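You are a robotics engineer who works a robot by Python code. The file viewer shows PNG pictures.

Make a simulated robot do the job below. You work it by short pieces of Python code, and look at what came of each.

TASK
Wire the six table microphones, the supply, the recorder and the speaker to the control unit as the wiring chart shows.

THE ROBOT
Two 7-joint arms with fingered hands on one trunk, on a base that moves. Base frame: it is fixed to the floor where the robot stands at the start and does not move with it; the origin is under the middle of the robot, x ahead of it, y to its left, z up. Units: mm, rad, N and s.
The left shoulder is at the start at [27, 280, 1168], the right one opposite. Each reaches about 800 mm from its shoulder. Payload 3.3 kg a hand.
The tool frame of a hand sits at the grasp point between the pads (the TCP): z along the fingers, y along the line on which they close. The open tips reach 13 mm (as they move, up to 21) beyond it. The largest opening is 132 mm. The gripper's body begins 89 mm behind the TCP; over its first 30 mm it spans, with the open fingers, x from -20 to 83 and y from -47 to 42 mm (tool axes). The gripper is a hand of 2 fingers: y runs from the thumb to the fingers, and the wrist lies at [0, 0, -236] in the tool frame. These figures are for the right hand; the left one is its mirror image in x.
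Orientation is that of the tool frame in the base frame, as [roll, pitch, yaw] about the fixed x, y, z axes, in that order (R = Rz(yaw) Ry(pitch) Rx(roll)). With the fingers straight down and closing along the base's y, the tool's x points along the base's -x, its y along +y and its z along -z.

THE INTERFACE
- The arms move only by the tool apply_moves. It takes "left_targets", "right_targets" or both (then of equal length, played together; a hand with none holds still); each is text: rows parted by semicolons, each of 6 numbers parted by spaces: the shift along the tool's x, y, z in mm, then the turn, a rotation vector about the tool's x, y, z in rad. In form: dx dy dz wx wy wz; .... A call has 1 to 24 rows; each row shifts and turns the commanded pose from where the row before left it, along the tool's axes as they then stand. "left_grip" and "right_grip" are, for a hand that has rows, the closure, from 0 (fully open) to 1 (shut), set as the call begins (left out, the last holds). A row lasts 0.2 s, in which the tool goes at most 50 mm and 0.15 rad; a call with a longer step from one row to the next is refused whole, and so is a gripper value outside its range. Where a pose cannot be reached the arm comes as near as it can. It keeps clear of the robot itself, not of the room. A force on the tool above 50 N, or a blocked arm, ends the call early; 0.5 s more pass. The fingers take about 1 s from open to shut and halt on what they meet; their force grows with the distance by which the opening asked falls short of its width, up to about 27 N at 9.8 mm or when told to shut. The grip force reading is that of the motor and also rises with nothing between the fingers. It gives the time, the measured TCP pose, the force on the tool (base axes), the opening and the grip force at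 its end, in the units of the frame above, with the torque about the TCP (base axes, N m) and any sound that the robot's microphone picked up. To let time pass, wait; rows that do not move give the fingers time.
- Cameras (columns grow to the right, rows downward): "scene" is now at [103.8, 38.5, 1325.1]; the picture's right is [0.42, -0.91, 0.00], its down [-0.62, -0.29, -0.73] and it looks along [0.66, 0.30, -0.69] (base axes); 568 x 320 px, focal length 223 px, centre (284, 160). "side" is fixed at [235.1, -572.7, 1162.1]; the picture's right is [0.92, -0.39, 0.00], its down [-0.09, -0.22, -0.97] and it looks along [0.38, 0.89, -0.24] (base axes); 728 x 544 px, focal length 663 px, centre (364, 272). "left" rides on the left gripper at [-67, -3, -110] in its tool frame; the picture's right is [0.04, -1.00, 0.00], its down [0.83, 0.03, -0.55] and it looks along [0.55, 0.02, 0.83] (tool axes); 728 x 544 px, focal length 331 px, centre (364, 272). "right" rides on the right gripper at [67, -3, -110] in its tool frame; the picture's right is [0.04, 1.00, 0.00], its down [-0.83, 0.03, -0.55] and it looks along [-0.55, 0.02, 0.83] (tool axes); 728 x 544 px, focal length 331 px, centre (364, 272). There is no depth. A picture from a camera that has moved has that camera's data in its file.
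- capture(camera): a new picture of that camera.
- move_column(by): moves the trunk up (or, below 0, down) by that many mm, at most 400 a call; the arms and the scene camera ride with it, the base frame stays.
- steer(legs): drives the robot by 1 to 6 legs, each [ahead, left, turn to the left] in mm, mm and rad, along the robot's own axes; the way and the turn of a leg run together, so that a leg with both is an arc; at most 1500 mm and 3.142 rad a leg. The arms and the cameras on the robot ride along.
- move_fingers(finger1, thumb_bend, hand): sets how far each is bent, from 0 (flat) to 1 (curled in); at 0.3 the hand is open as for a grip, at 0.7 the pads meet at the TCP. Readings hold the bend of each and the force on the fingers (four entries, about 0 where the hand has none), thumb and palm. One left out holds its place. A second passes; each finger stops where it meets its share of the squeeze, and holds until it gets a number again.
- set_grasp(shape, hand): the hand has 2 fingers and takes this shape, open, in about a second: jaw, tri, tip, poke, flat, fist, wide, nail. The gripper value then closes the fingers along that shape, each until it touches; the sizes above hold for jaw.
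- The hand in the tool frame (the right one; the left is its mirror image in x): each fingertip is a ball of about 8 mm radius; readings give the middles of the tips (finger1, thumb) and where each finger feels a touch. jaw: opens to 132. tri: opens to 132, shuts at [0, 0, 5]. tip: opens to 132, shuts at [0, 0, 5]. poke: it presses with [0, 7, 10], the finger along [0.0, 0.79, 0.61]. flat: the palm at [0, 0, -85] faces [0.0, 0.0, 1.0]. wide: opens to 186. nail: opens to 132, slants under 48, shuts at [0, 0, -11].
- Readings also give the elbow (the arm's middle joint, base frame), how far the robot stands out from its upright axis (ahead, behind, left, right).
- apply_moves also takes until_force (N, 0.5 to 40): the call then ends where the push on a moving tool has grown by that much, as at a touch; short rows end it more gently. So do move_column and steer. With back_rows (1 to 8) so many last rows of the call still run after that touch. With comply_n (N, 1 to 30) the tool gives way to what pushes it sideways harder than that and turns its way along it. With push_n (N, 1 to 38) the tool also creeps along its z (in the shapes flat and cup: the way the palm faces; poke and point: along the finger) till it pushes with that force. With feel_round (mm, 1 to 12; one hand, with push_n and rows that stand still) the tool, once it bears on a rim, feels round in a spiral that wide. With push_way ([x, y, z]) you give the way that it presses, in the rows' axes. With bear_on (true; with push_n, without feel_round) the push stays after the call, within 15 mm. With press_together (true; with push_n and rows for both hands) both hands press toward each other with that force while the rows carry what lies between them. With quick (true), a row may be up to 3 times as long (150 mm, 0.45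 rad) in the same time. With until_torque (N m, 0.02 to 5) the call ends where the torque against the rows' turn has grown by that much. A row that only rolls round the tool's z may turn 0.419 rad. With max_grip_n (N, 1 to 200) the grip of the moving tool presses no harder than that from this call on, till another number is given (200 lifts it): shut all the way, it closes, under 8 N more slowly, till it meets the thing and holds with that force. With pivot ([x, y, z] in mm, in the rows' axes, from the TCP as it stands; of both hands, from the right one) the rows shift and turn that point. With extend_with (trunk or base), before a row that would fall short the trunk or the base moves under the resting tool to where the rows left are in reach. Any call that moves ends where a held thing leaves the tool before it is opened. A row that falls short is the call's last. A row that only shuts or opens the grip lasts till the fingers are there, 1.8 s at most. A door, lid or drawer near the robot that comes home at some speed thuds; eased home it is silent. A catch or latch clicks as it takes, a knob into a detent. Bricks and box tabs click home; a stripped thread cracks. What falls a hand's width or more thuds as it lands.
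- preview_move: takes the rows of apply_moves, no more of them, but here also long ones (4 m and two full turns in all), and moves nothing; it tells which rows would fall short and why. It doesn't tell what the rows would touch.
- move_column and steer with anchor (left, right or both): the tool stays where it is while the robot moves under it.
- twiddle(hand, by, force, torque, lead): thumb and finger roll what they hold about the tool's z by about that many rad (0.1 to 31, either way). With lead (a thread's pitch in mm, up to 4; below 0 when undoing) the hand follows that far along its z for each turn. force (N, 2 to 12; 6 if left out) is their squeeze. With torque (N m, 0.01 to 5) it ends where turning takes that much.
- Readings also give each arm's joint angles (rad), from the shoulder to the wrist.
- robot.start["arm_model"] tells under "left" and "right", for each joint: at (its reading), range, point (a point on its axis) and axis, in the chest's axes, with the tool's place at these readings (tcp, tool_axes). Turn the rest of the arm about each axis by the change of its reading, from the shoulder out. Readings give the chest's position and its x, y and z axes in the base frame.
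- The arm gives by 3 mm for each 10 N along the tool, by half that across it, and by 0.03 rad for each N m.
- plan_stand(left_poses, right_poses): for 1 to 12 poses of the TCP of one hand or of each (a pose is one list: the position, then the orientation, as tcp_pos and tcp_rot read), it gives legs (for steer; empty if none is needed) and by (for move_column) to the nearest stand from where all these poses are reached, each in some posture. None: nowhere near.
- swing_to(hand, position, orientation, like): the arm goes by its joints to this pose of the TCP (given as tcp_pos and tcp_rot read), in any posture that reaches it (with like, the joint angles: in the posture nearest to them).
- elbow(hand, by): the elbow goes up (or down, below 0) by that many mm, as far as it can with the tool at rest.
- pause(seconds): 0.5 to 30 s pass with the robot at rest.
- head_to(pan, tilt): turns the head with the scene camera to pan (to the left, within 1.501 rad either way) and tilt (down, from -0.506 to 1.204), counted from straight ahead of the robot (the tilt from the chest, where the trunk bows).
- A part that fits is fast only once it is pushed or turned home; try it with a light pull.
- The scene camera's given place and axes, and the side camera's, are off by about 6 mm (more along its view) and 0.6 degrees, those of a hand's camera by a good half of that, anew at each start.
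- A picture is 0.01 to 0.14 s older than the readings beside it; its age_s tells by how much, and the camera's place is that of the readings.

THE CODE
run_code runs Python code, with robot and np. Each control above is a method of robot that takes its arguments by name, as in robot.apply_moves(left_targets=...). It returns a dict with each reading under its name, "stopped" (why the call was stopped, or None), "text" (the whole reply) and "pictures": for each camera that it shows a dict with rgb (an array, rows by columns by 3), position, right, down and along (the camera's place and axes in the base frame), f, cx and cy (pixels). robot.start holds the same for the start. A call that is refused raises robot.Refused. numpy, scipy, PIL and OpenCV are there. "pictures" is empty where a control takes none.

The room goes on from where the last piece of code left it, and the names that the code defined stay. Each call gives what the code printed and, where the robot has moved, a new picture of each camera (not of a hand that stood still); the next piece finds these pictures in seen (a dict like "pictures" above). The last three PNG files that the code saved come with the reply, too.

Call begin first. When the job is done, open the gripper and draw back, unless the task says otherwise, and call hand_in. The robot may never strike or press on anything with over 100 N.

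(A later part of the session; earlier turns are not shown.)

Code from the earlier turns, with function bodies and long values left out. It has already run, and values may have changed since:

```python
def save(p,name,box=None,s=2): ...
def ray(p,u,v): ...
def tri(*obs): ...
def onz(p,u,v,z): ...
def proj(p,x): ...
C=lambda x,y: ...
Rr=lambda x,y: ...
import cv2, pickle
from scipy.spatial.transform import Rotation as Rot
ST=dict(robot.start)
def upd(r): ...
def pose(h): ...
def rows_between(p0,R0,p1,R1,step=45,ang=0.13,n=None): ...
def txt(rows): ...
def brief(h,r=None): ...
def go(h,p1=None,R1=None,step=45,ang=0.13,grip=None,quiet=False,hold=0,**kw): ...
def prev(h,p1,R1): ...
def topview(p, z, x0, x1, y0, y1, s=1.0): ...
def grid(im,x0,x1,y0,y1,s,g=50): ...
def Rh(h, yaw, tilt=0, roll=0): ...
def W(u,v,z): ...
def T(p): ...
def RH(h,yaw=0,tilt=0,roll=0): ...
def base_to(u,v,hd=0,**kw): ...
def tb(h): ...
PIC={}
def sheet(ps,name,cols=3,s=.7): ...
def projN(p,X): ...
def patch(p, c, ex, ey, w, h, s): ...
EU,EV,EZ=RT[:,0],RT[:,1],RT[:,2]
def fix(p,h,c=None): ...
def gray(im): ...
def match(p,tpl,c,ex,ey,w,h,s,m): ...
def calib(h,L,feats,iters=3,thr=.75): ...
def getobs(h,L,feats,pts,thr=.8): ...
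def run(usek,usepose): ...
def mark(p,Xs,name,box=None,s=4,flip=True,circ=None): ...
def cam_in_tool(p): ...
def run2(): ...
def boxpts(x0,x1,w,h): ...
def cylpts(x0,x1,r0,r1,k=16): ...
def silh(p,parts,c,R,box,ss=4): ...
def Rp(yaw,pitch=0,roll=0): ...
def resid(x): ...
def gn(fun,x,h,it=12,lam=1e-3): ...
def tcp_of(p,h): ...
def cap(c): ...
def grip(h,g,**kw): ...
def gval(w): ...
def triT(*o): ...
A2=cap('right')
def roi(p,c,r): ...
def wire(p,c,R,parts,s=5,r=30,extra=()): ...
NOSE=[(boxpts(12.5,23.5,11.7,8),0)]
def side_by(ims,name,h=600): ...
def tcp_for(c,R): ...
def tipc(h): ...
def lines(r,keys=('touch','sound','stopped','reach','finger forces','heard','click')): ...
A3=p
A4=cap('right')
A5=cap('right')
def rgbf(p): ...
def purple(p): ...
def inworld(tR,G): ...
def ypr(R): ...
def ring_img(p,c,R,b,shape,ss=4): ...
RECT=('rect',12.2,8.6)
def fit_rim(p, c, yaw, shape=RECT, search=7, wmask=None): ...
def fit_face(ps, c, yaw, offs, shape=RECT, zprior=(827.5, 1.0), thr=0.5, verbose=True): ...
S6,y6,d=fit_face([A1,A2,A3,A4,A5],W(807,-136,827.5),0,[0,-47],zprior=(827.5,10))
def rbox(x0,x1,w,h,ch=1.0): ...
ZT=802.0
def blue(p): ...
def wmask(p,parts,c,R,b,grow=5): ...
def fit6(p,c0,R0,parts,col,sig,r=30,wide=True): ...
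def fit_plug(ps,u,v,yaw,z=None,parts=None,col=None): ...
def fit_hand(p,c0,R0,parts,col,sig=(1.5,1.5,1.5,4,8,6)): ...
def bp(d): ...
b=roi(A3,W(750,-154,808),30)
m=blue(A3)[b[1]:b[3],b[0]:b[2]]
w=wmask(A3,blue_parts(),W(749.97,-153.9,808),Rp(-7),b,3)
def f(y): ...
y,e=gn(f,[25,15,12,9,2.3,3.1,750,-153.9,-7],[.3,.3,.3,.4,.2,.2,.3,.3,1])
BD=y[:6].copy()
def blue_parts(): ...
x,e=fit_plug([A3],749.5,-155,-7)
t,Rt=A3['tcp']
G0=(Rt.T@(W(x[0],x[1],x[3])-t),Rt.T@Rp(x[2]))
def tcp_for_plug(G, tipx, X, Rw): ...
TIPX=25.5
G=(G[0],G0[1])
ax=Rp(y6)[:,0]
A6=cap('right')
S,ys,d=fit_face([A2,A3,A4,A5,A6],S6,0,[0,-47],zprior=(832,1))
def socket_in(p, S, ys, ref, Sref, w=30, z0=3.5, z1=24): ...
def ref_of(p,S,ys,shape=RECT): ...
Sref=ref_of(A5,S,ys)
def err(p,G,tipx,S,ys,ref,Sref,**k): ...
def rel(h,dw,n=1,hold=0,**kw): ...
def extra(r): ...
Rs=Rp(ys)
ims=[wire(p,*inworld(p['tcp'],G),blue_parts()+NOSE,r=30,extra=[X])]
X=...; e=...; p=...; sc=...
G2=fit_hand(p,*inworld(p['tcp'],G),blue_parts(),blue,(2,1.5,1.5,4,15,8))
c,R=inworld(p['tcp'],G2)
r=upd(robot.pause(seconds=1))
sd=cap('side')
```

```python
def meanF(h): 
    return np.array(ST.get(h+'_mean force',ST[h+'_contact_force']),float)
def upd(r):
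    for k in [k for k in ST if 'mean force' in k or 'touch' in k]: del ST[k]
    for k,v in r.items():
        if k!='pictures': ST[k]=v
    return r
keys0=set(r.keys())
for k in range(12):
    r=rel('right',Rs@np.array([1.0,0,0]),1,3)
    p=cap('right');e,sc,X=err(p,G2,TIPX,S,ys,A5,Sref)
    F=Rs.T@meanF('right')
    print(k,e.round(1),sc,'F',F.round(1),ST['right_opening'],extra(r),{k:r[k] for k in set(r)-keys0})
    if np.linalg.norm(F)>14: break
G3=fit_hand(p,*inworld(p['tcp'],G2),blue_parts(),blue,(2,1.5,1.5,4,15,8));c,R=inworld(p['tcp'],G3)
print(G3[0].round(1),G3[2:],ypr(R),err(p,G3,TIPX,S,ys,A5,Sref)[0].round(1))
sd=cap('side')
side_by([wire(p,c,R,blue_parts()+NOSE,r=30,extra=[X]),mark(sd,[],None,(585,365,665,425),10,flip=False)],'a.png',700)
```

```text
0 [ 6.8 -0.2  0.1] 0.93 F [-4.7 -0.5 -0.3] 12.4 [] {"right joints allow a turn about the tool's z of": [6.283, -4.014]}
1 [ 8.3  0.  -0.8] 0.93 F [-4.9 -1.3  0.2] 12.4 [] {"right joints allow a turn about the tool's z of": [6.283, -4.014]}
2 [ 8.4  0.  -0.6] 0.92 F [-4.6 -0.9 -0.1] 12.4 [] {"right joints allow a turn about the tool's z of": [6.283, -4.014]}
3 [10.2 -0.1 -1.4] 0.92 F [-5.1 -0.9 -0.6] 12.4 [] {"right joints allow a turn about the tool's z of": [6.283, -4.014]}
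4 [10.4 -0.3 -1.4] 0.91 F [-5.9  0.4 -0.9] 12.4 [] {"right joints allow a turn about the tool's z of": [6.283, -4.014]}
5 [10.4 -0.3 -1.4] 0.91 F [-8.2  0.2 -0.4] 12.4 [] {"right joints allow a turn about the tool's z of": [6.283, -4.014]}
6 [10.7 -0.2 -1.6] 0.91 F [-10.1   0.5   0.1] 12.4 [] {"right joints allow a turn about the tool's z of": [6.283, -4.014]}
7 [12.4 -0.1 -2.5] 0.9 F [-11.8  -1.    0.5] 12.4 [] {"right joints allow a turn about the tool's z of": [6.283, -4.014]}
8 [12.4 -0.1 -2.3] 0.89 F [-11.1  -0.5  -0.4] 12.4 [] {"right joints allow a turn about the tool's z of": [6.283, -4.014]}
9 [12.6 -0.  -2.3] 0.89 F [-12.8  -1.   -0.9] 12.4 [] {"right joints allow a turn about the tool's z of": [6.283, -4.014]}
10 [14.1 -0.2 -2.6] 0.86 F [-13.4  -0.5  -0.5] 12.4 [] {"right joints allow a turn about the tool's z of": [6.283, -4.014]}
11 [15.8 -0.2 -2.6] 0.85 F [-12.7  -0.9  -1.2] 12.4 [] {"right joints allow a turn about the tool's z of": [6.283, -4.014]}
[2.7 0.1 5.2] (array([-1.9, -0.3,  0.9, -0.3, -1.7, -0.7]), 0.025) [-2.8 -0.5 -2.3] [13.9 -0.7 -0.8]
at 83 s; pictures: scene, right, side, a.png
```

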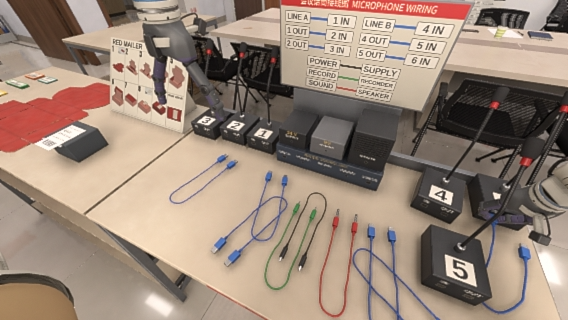

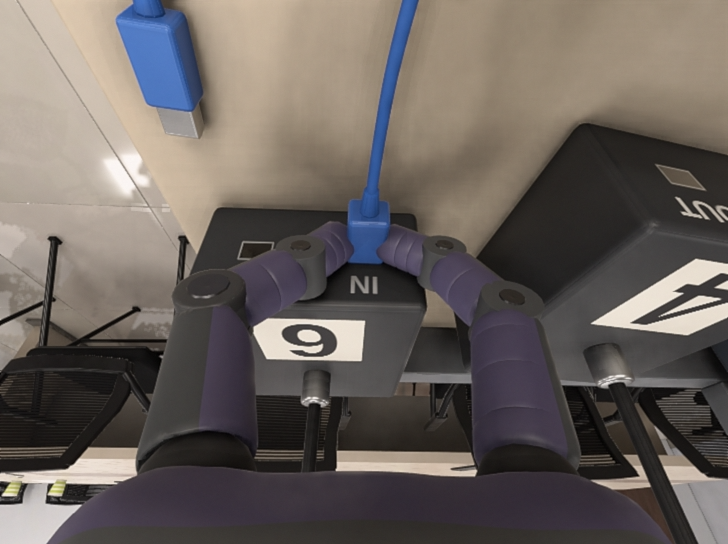

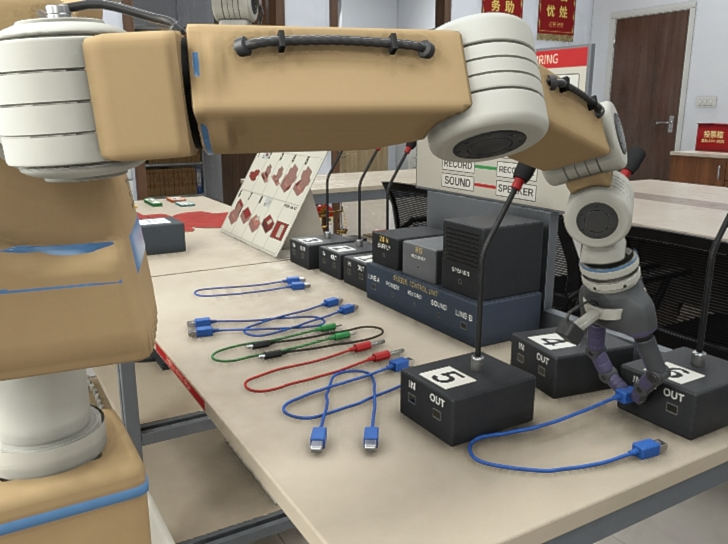

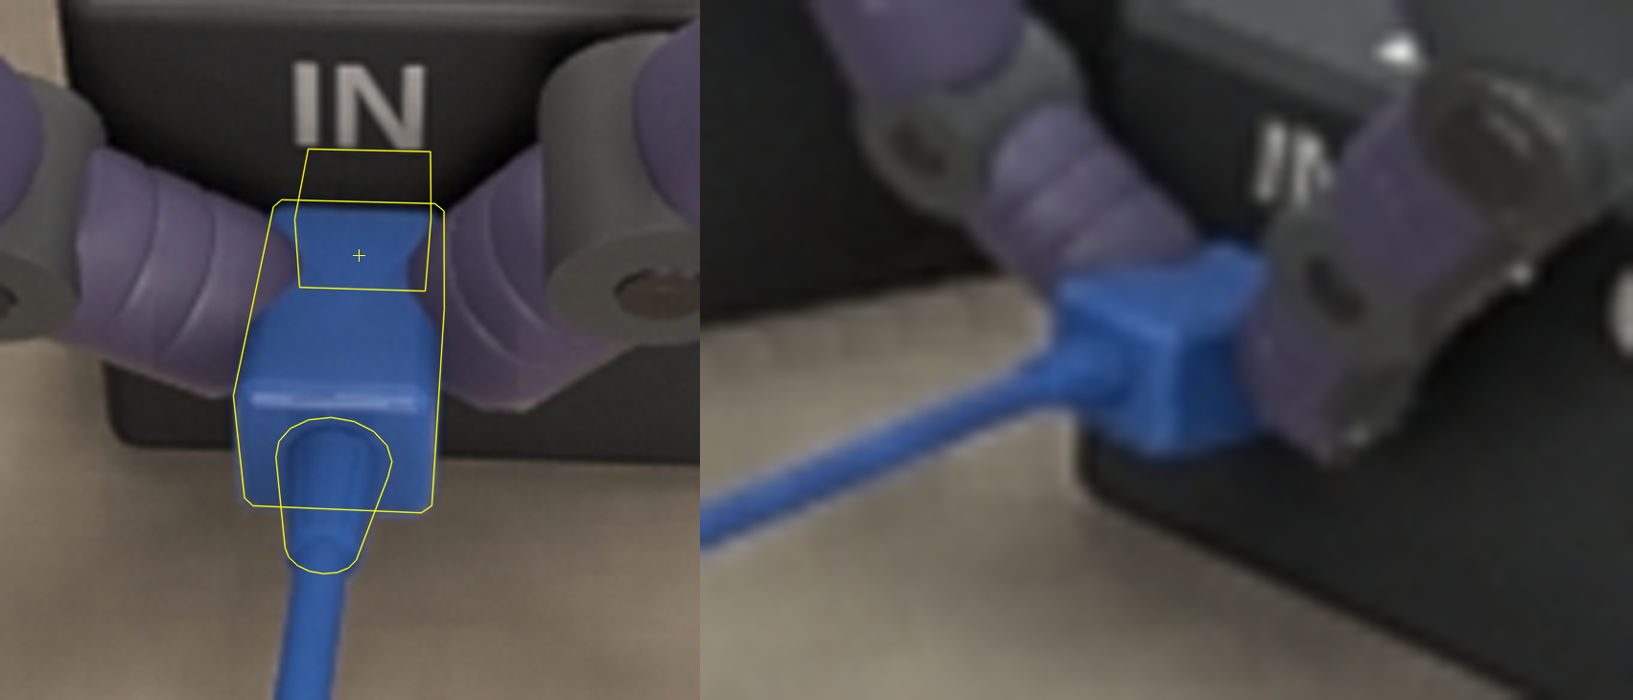

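```python
def shift(p0,p1,box,m=8):
    a=gray(np.asarray(p0['rgb']).astype('uint8'))[box[1]:box[3],box[0]:box[2]];b=gray(np.asarray(p1['rgb']).astype('uint8'))[box[1]-m:box[3]+m,box[0]-m:box[2]+m]
    a=cv2.resize(a,None,fx=8,fy=8,interpolation=cv2.INTER_CUBIC);b=cv2.resize(b,None,fx=8,fy=8,interpolation=cv2.INTER_CUBIC)
    _,sc,_,(x,y)=cv2.minMaxLoc(cv2.matchTemplate(b,a,cv2.TM_CCOEFF_NORMED));return x/8-m,y/8-m,round(sc,2)
print('mic6 shift',shift(PIC['side0'],sd,(662,385,712,442)))
sd1=sd
for k in range(8):
    r=rel('right',Rs@np.array([1.0,0,0]),1,3)
    p=cap('right');e,sc,X=err(p,G3,TIPX,S,ys,A5,Sref);sd=cap('side')
    F=Rs.T@meanF('right')
    print(k,e.round(1),sc,'F',F.round(1),ST['right_opening'],extra(r),[k for k in set(r)-keys0 if 'allow' not in k],'mic',shift(PIC['side0'],sd,(662,385,712,442)),'plug',shift(sd1,sd,(612,386,632,406)))
    if np.linalg.norm(F)>19: break
print(r['text'])
side_by([wire(p,*inworld(p['tcp'],G3),blue_parts()+NOSE,r=30,extra=[X]),mark(sd,[],None,(585,365,665,425),10,flip=False)],'a.png',700)
```

```text
mic6 shift (0.0, -0.375, 0.95)
0 [15.3 -0.8 -0.6] 0.83 F [-10.5  -1.   -1. ] 12.4 [] ['heard'] mic (0.0, -0.375, 0.95) plug (0.5, -0.375, 0.96)
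1 [15.5 -1.  -0.6] 0.83 F [-11.5  -0.1  -1.7] 12.4 [] [] mic (0.0, -0.375, 0.95) plug (0.625, -0.25, 0.94)
2 [15.8 -0.9 -0.5] 0.82 F [-12.8  -0.6  -2.6] 12.4 [] [] mic (0.125, -0.375, 0.95) plug (0.75, -0.375, 0.93)
3 [16.2 -0.9 -0.5] 0.81 F [-11.9  -0.7  -2.4] 12.5 [] [] mic (0.125, -0.375, 0.95) plug (0.875, -0.375, 0.92)
4 [17.  -1.  -0.5] 0.8 F [-13.8  -0.8  -2.6] 12.5 [] [] mic (0.875, -0.125, 0.95) plug (1.625, 0.0, 0.9)
5 [17.4 -1.  -0.4] 0.8 F [-16.3  -1.5  -3.1] 12.5 [] [] mic (1.125, 0.0, 0.96) plug (1.75, 0.0, 0.9)
6 [18.1 -0.9 -0.9] 0.8 F [-18.2  -2.8  -2.2] 12.5 [] [] mic (1.125, 0.0, 0.96) plug (1.625, 0.0, 0.9)
7 [17.3 -1.  -0.4] 0.81 F [-21.3  -2.3  -2. ] 12.3 [] [] mic (1.125, 0.0, 0.96) plug (1.625, 0.125, 0.9)
time_s: 90.6
left_tcp_pos: [503.8, 615.7, 1097.8]
left_tcp_rot: [-3.141, -0.003, -3.013]
left_contact_force: [-0.1, -0.9, 0.7]
left_mean force: [0.06, 0.16, 0.18]
left_moment: [0.02, -0.06, 0.0]
left_opening: 131.8
left_gripper_force: 0.0
left_shape: jaw
left_bend: [0.3, 0.3]
left_finger forces: [0.0, 0.0, 0.1, 0.0, 0.1, 0.1]
left_fingertips: [[0.3, 74.2, 4.9], [0.4, -74.9, 5.0]]
left_joint angles: [2.655, 0.553, -2.466, 1.534, -1.454, 0.834, -2.515]
left_elbow: [286.2, 629.9, 1378.6]
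right_tcp_pos: [810.4, -33.8, 837.9]
right_tcp_rot: [3.138, 0.339, -3.02]
right_contact_force: [-21.9, -4.1, -2.0]
right_mean force: [-20.82, -4.93, -2.05]
right_moment: [-0.04, 0.08, -0.01]
right_opening: 12.3
right_gripper_force: 27.4
right_shape: jaw
right_bend: [0.68, 0.67]
right_finger forces: [24.8, 0.1, 0.0, 0.0, 27.9, 0.1]
right_fingertips: [[-0.1, 11.6, 4.3], [-0.5, -12.0, 3.2]]
right_touch: [[-0.1, 8.5, 3.2], [-0.3, -6.7, 4.4]]
right_joint angles: [1.67, 0.34, -2.042, 0.82, -0.976, 0.168, 0.6]
right_elbow: [522.0, -116.6, 1170.4]
right joints allow a turn about the tool's z of: [6.283, -3.84]
trunk travel left (down, up): [-448.0, 313.0]
robot x, y, heading: [168.8, 202.2, 0.129]
stands out: [620.0, 296.0, 494.0, 427.0]
chest position: [176.7, 196.2, 1165.2]
chest axes: [[0.991, 0.1288, -0.0356], [-0.1289, 0.9917, 0.0], [0.0353, 0.0045, 0.9994]]
head pan, tilt: [0.429, 0.754]
at 91 s; pictures: scene, right, side, a.png
```

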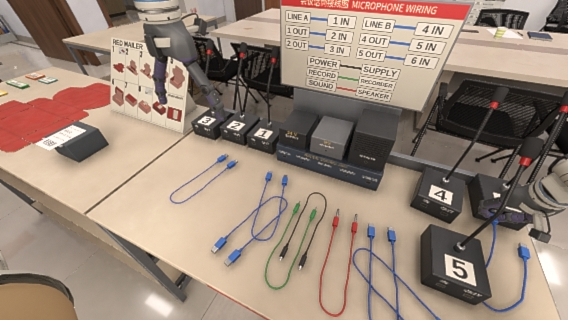

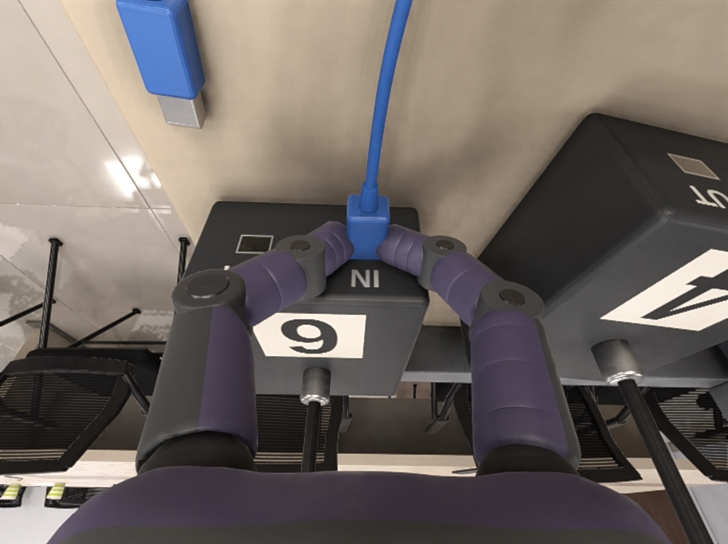

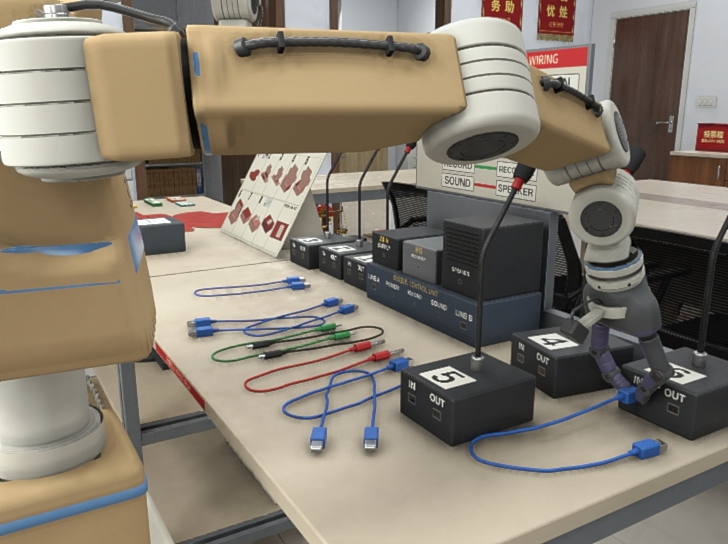

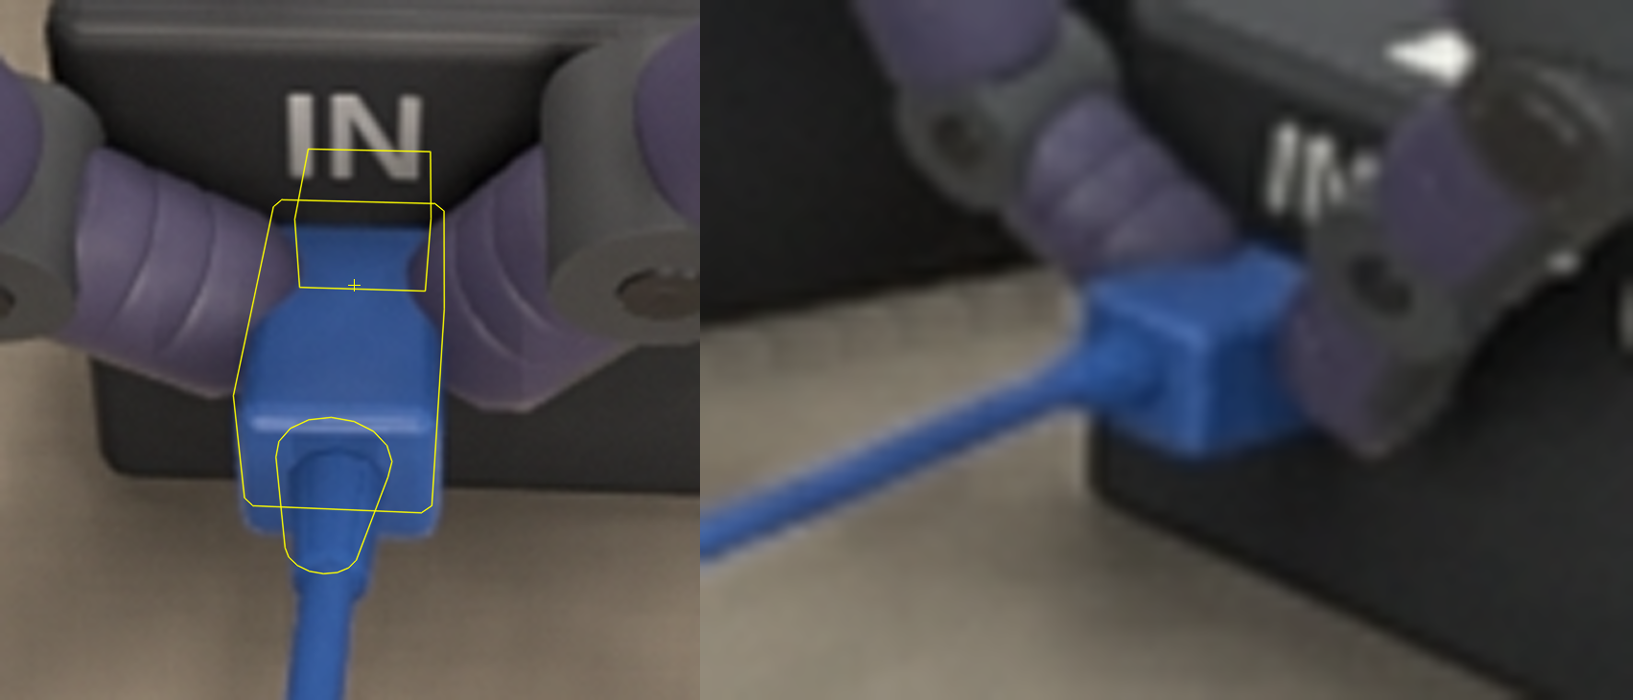

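```python
print(ST.get('heard'))
def upd(r):
    for k in [k for k in ST if 'mean force' in k or 'touch' in k or k=='heard']: del ST[k]
    for k,v in r.items():
        if k!='pictures': ST[k]=v
    if r.get('heard'): print('   HEARD',r['heard'],'t',r.get('time_s'))
    return r
sd1=sd
for k in range(14):
    F=Rs.T@meanF('right')
    if F[0]>3: break
    r=rel('right',Rs@np.array([-2.5 if F[0]<-6 else -1,0,0]),1,3)
    sd=cap('side');print(k,(Rs.T@meanF('right')).round(1),'plug',shift(sd1,sd,(615,386,635,406)))
rel('right',Rs@np.array([1.5,0,0]),1,3);print((Rs.T@meanF('right')).round(1))
grip('right',gval(25));upd(robot.pause(seconds=.5));brief('right')
p0,R0=pose('right')
go('right',p0-R0[:,2]*35,R0,step=10,hold=2)
p=cap('right');sd=cap('side')
side_by([mark(p,[],None,(284,130,444,300),4),mark(sd,[],None,(585,365,665,425),10,flip=False)],'a.png',700)
```

```text
snap
0 [-16.5  -2.3  -1.3] plug (0.0, 0.375, 0.99)
1 [-10.5  -3.   -2.6] plug (0.0, 0.375, 0.99)
2 [-5.2 -1.8 -3.5] plug (0.0, 0.375, 0.98)
3 [-2.8 -1.2 -4.9] plug (0.0, 0.375, 0.98)
4 [ 0.9 -1.9 -4.2] plug (-0.75, 0.125, 0.98)
5 [ 0.3  0.5 -4.8] plug (-1.0, 0.25, 0.98)
6 [ 2.2 -0.1 -4.7] plug (-1.0, 0.375, 0.98)
7 [ 2.8 -0.  -4.7] plug (-1.0, 0.375, 0.98)
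8 [ 3.4 -0.6 -4.4] plug (-1.25, 0.5, 0.98)
[ 2.8 -0.8 -4.5]
right t 102.4 pos [807.3 -33.3 837.9] rot [3.136, 0.355, -3.021] F [-0.6, 0.0, 0.9] open 26.7 gf 0.1  
right t 103.7 pos [794.4 -35.2 872.6] rot [3.136, 0.355, -3.021] F [0.0, -0.4, 0.5] open 24.5 gf 0.0
at 104 s; pictures: scene, right, side, a.png
```

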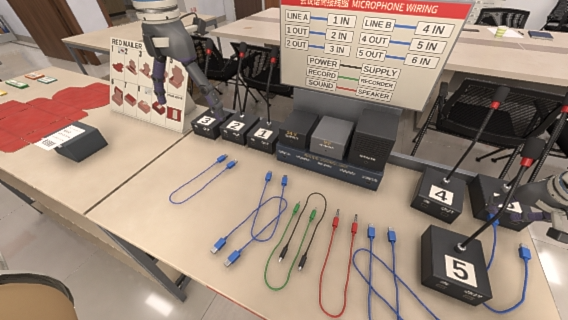

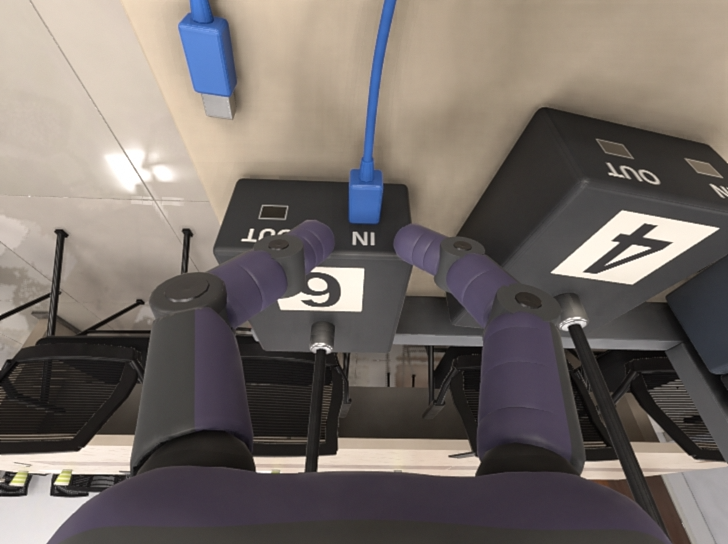

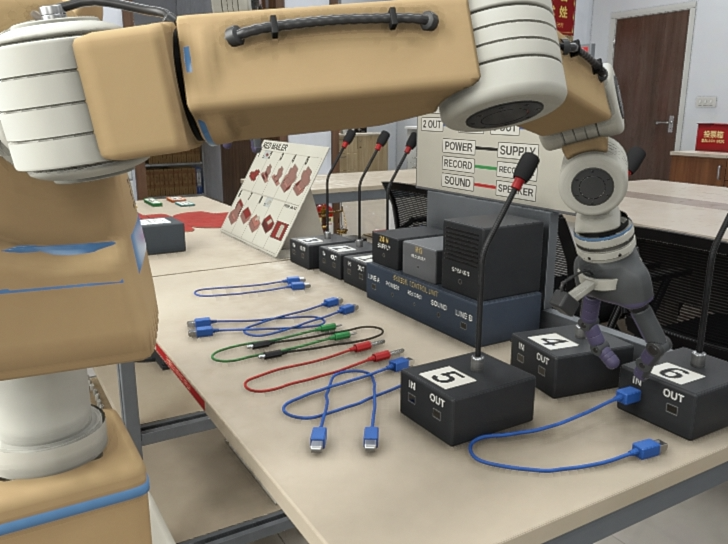

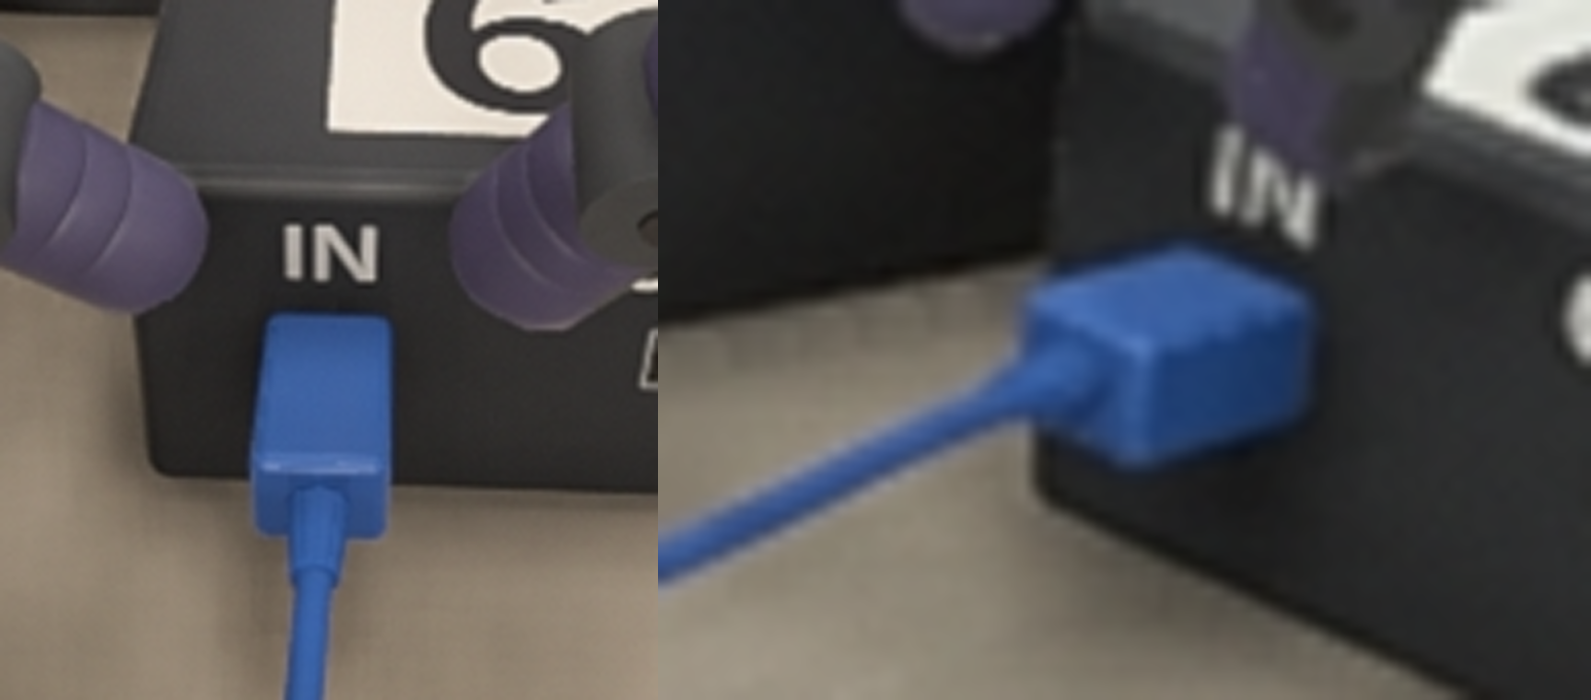

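```python
print('mic',shift(PIC['side0'],sd,(662,385,712,442)),'plug',shift(sd1,sd,(615,386,635,406)), 'mic vs pushed',shift(sd1,sd,(662,385,712,442)))
def gap(p,S,ys,ref,Sref,parts=None,col=None,front=12.5,**k):
    X,sc=socket_in(p,S,ys,ref,Sref,**k);R=Rp(ys)
    c,R2,x,e=fit6(p,X-R[:,0]*front,R,parts or blue_parts(),col or blue,[10,2,0,0,0,5],wide=False)
    return -x[0],x,sc,e,c,R2,X
g=gap(p,S,ys,A5,Sref,z0=8);print(g[:4])
side_by([wire(p,g[4],g[5],blue_parts()+NOSE,r=30,extra=[g[6]]),mark(sd1,[],None,(600,375,650,415),14,flip=False),mark(sd,[],None,(600,375,650,415),14,flip=False)],'a.png',520)
```

```text
mic (-0.125, 0.125, 0.99) plug (-1.25, 1.0, 0.88) mic vs pushed (-1.25, 0.125, 0.97)
(np.float64(-1.3), array([ 1.3,  0.4,  0. ,  0. ,  0. , -0.4]), 0.98, 0.057)
at 104 s; pictures: a.png
```

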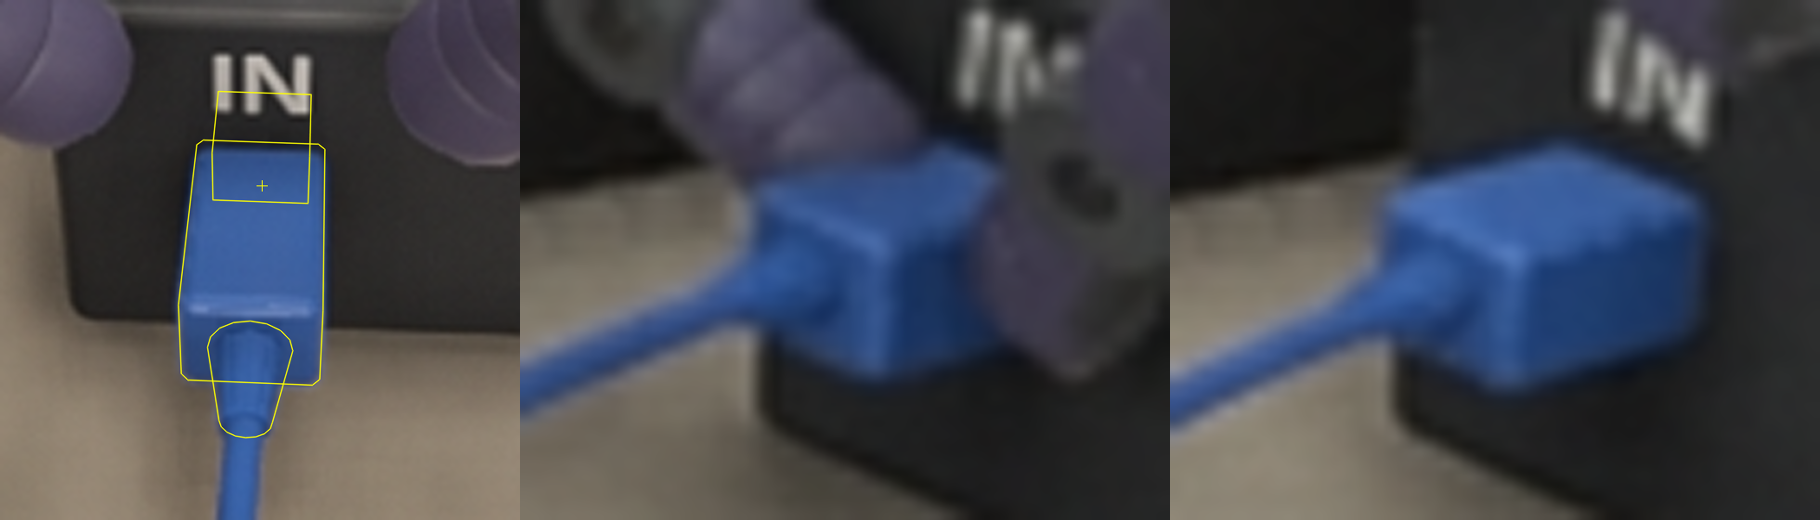

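```python
go('right',W(740,-150,900),RH('right',0,20))
go('right',W(520,-150,890),RH('right',0,20))
t=prev('right',W(530,-35,845),RH('right',0,35));print(t)
go('right',W(510,-35,870),RH('right',0,30),hold=2)
M1=cap('right')
go('right',W(535,-35,848),RH('right',0,35),hold=2)
M2=cap('right')
S5,y5,d=fit_face([M1,M2],W(571,-12,832),0,[0,-47],zprior=(832,1))
grip('right',1.0)
sd0=cap('side')
r=go('right',W(575,-35,848),RH('right',0,35),step=3,until_force=2);tb('right')
for k in range(10):
    r=rel('right',W(1.5,0,0),1,3);sd=cap('side');s=shift(sd0,sd,(440,395,535,447),12)
    print(k,T(meanF('right')).round(1),s)
    if s[0]>3: break
rel('right',W(-30,0,5),3,1)
```

```text
right t 104.6 pos [755.1 -56.4 899.2] rot [3.139, 0.35, -3.007] F [0.4, 0.6, -0.7] open 24.5 gf 0.1  
right t 106.0 pos [541.1 -81.4 892.7] rot [-3.139, 0.344, -3.016] F [0.5, 0.1, -0.1] open 24.5 gf 0.1  
right hand would fall short: row 1, 2, 3, 4, 6, 7 (row 1: joint 3, 4 at its end (1 is at the shoulder); short by 6.0 mm and 0.017 rad; another posture of the arm reaches the last pose; with extend_with the robot looks for a place from which the rows are in reach)
right fingertips at the last pose, as now bent (base frame): [[532.0, 54.0, 840.0], [536.0, 13.0, 841.0]]
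right t 106.8 pos [538.6 -71.7 889.9] rot [-3.135, 0.354, -3.01] F [-0.6, -0.1, 0.3] open 24.5 gf 0.0  
right t 107.5 pos [540.1 -63.7 886.4] rot [-3.134, 0.374, -3.01] F [-0.4, 0.5, -0.5] open 24.5 gf 0.1  
face [ 5.684e+02 -1.440e+01  8.331e+02  5.000e-01] n [0.9, 0.91, 0.93, 0.89] chi 0.43 last d [0.  0.4 0.5]
right t 115.4 pos [563.9   8.  862.2] rot [3.14, 0.526, -3.02] F [-1.8, 1.2, 0.3] open 0.2 gf 22.7 STOP stopped in row 4 (right hand): the force on the tool changed by as much as was asked; the commanded pose now lies on the row's line, as far along as the tool got
right T [560.3 -63.7 862.2] F [-1.6  1.4  0.3] J [1.976, 0.436, -2.244, 2.463, -1.175, -0.658, 1.948]
0 [-6.2  0.1  0.8] (0.375, 0.0, 0.97)
1 [-5.4 -1.1 -0.9] (1.125, 0.125, 0.96)
2 [-5.4 -0.9 -1.2] (1.75, 0.125, 0.94)
3 [-6.  -1.7 -0.5] (2.125, 0.0, 0.94)
4 [-6.2 -1.2  1.3] (3.375, -0.625, 0.92)
at 121 s; pictures: scene, right, side
```

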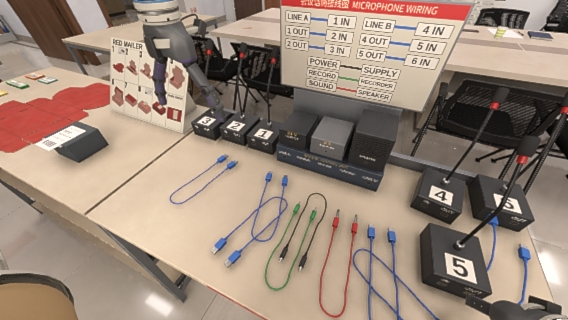

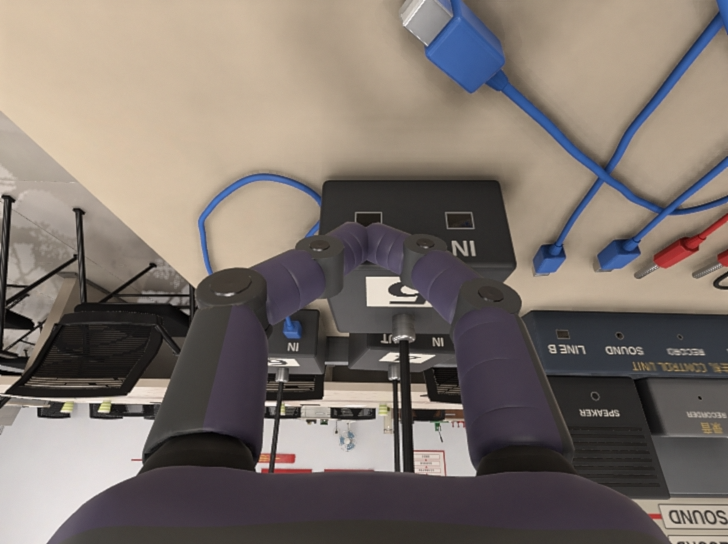

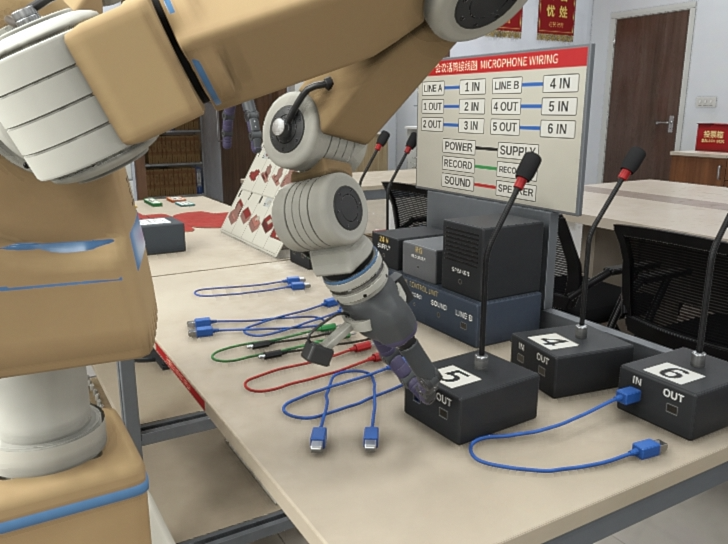

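```python
class Short(Exception): pass
def go(h,p1=None,R1=None,step=45,ang=0.13,grip=None,quiet=True,hold=0,check=True,**kw):
    p0,R0=pose(h)
    p1=p0 if p1 is None else np.array(p1,float); R1=R0 if R1 is None else R1
    if check and (np.linalg.norm(p1-p0)>25 or np.linalg.norm(Rot.from_matrix(R0.T@R1).as_rotvec())>.15):
        t=prev(h,p1,R1)
        if not t.startswith('every'): raise Short(t)
    rows=rows_between(p0,R0,p1,R1,step,ang)+[np.zeros(6)]*hold
    for i in range(0,len(rows),24):
        a={h+'_targets':txt(rows[i:i+24])}
        if grip is not None: a[h+'_grip']=grip
        r=upd(robot.apply_moves(**a,**kw))
        if 'out of reach' in r['text']: brief(h); raise Short([l for l in r['text'].split('\n') if 'out of reach' in l])
        if r['stopped']: break
    if r['stopped'] and 'until_force' not in kw: brief(h); raise Short(r['stopped'])
    if not quiet: tb(h)
    return r
ORIG={'mic5':(570,-35.5,0.7)}
rel('right',W(0,0,25),1)
base_to(100,170)
grip('right',0.0)
go('right',W(530,-35,880),RH('right',0,35),hold=2,quiet=False)
M3=cap('right')
S5,y5,d=fit_face([M3],W(575,-12,832),0,[0,-47],zprior=(832,1))
cen=S5+Rp(y5)@np.array([55,-23.5,3]);print(T(cen))
print(prev('right',tcp_for(cen,RH('right',y5,35)),RH('right',y5,35)))
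```

```text
base [ 97.3 164. ] -0.14 None
right T [527.5 -32.5 881.2] F [-0.3 -0.4 -0.2] J [2.059, 0.274, -2.281, 2.255, -1.037, -0.579, 1.876]
face [574.7 -14.3 832.2   2.7] n [0.96, 0.96] chi 0.16 last d [0.  0.  0.1]
[630.73406159 -35.19819719 835.15636089]
every row is in reach
right fingertips at the last pose, as now bent (base frame): [[620.0, 116.0, 835.0], [645.0, -30.0, 835.0]]
at 126 s; pictures: scene, right, left, side
```

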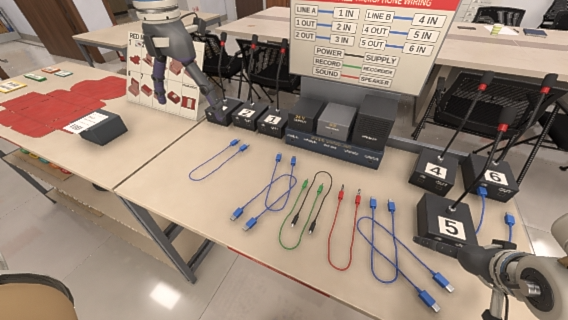

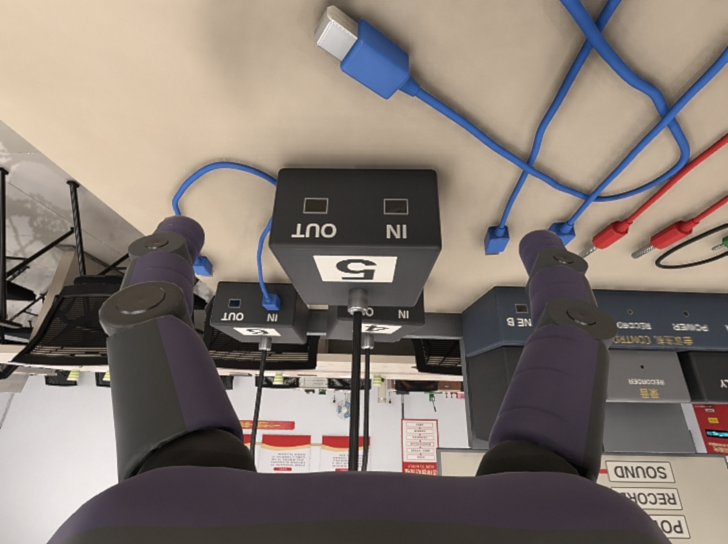

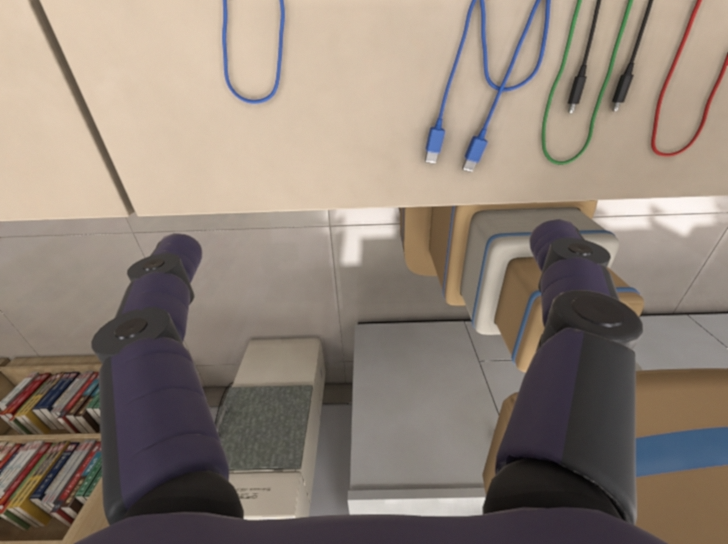

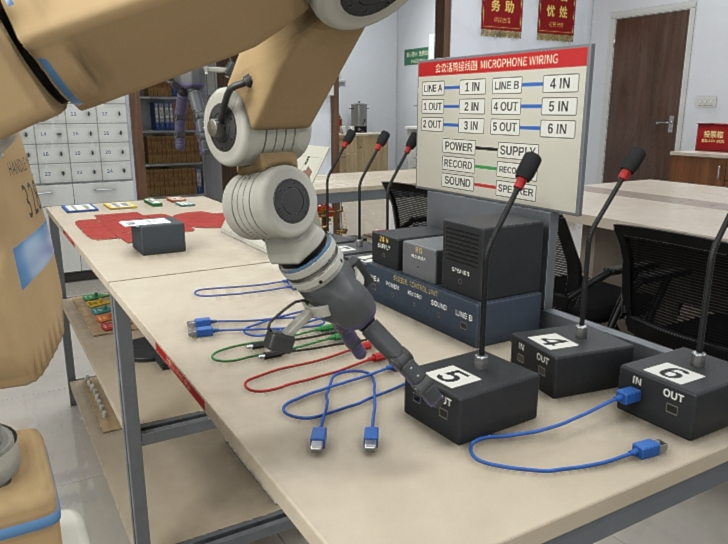

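```python
sd=cap('side');sc=cap('scene')
def onT(p,u,v,z=ZT): return T(onz(p,u,v,z)).round(0)
print('mic5 corners',onT(sd,406,414),onT(sd,460,445),onT(sd,537,420))
print('B6',[onT(sd,*q,804).tolist() for q in[(470,450),(478,440),(510,431),(500,464),(540,469),(650,452)]])
print('mic4',onT(sd,511,378),onT(sd,555,397),onT(sd,632,378),'mic6',onT(sd,618,406),onT(sd,690,439),'unit',onT(sd,367,296),onT(sd,473,346),onT(sd,541,331))
def tv(p,u0,u1,v0,v1,s=2,z=None,g=50):
    im=patch(p,W((u0+u1)/2,(v0+v1)/2,ZT+3 if z is None else z),-EV,-EU,v1-v0,u1-u0,s)
    return grid(im,u0,u1,v0,v1,s,g)
side_by([tv(sc,380,950,-250,250),tv(sd,380,950,-250,250)],'a.png',900)
```

```text
mic5 corners [578.  13. 802.] [586. -80. 802.] [703. -79. 802.]
B6 [[586.0, -97.0, 804.0], [608.0, -84.0, 804.0], [653.0, -86.0, 804.0], [595.0, -135.0, 804.0], [623.0, -164.0, 804.0], [750.0, -198.0, 804.0]]
mic4 [763.  32. 802.] [770. -43. 802.] [907. -52. 802.] mic6 [ 817. -102.  802.] [ 817. -200.  802.] unit [801. 483. 802.] [800. 157. 802.] [943. 156. 802.]
at 126 s; pictures: a.png
```

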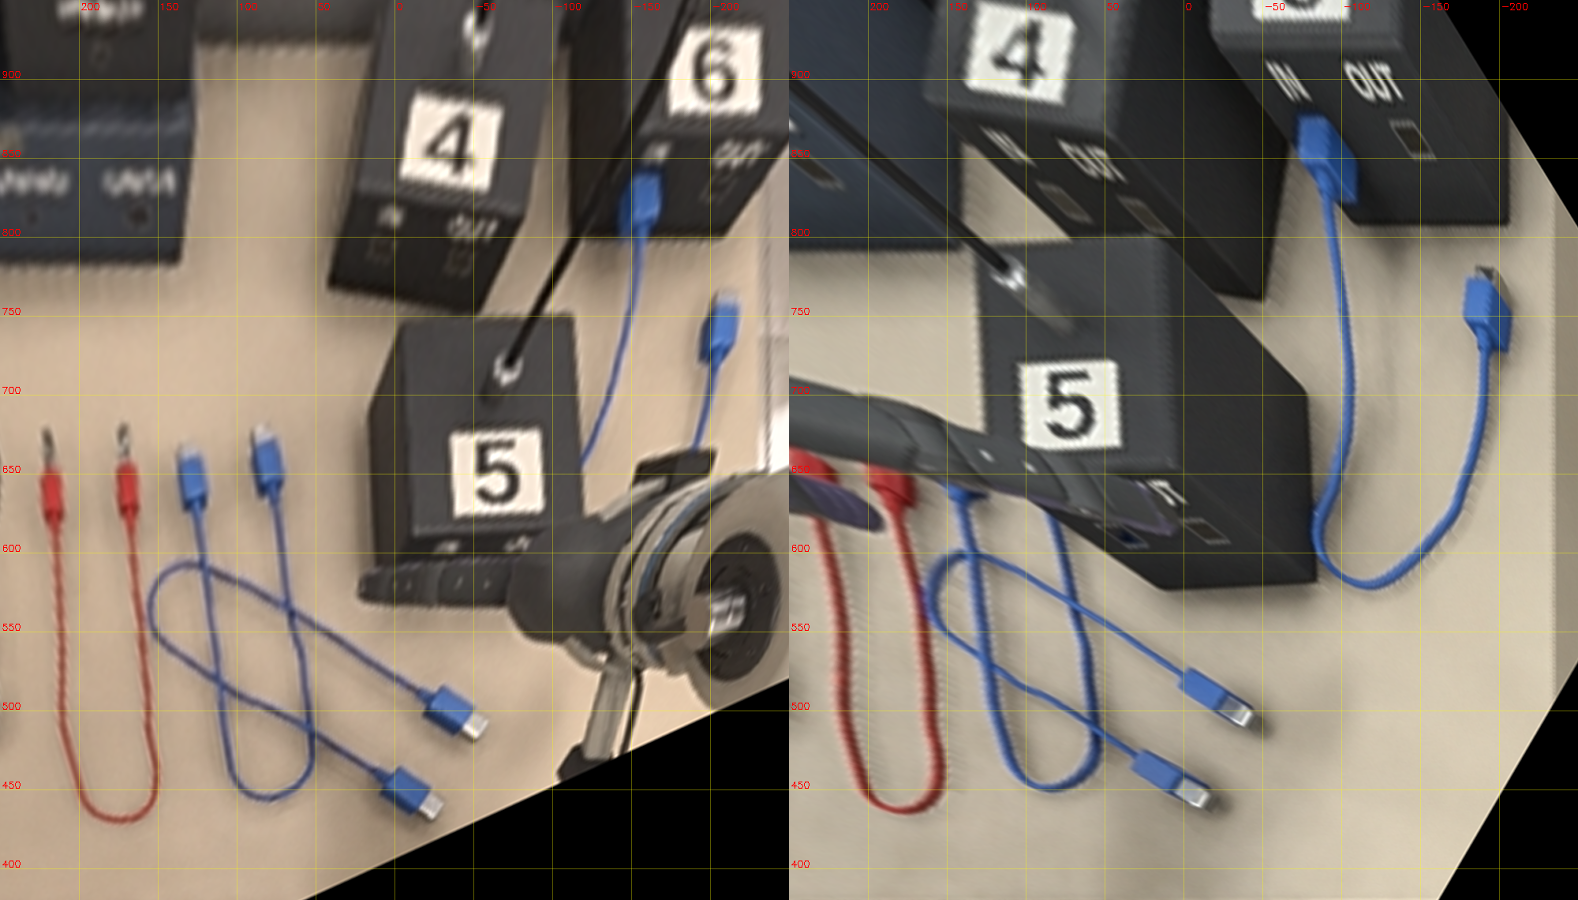

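```python
Rg=RH('right',y5,35)
go('right',tcp_for(cen,Rg)-Rg[:,2]*60,Rg,step=25)
r=go('right',tcp_for(cen,Rg),Rg,step=10,until_force=4);print(r['stopped'])
r=grip('right',1.0,max_grip_n=15);upd(robot.pause(seconds=.8));brief('right');print(ST['right_finger forces'],ST.get('right_touch'))
tgt=W(570+55,-70,835)
Rg2=RH('right',0,35)
r=go('right',tcp_for(tgt,Rg2),Rg2,step=4,hold=3);tb('right')
grip('right',0.0);upd(robot.pause(seconds=.5))
p0,R0=pose('right')
go('right',p0-R0[:,2]*70+W(-30,0,0),R0,step=25,hold=2)
M4=cap('right')
S5,y5,d=fit_face([M4],W(570,-47,832),0,[0,-47],zprior=(832,1))
```

```text
None
right t 132.6 pos [626.   44.6 840.2] rot [3.14, 0.616, -2.969] F [0.4, 3.3, -0.1] open 98.5 gf 15.1  
[15.2, 0.0, 0.0, 0.1, 12.8, 0.0] [[0.3, 52.4, 6.3], [0.3, -49.2, 4.8]]
right T [622.3 -68.7 839.8] F [0.5 6.  1.5] J [1.789, 0.506, -2.161, 1.798, -0.834, -0.527, 1.199]
face [572.  -43.2 832.1   1.3] n [0.96, 0.96] chi 0.08 last d [-0.  0.  0.]
at 139 s; pictures: scene, right, side
```

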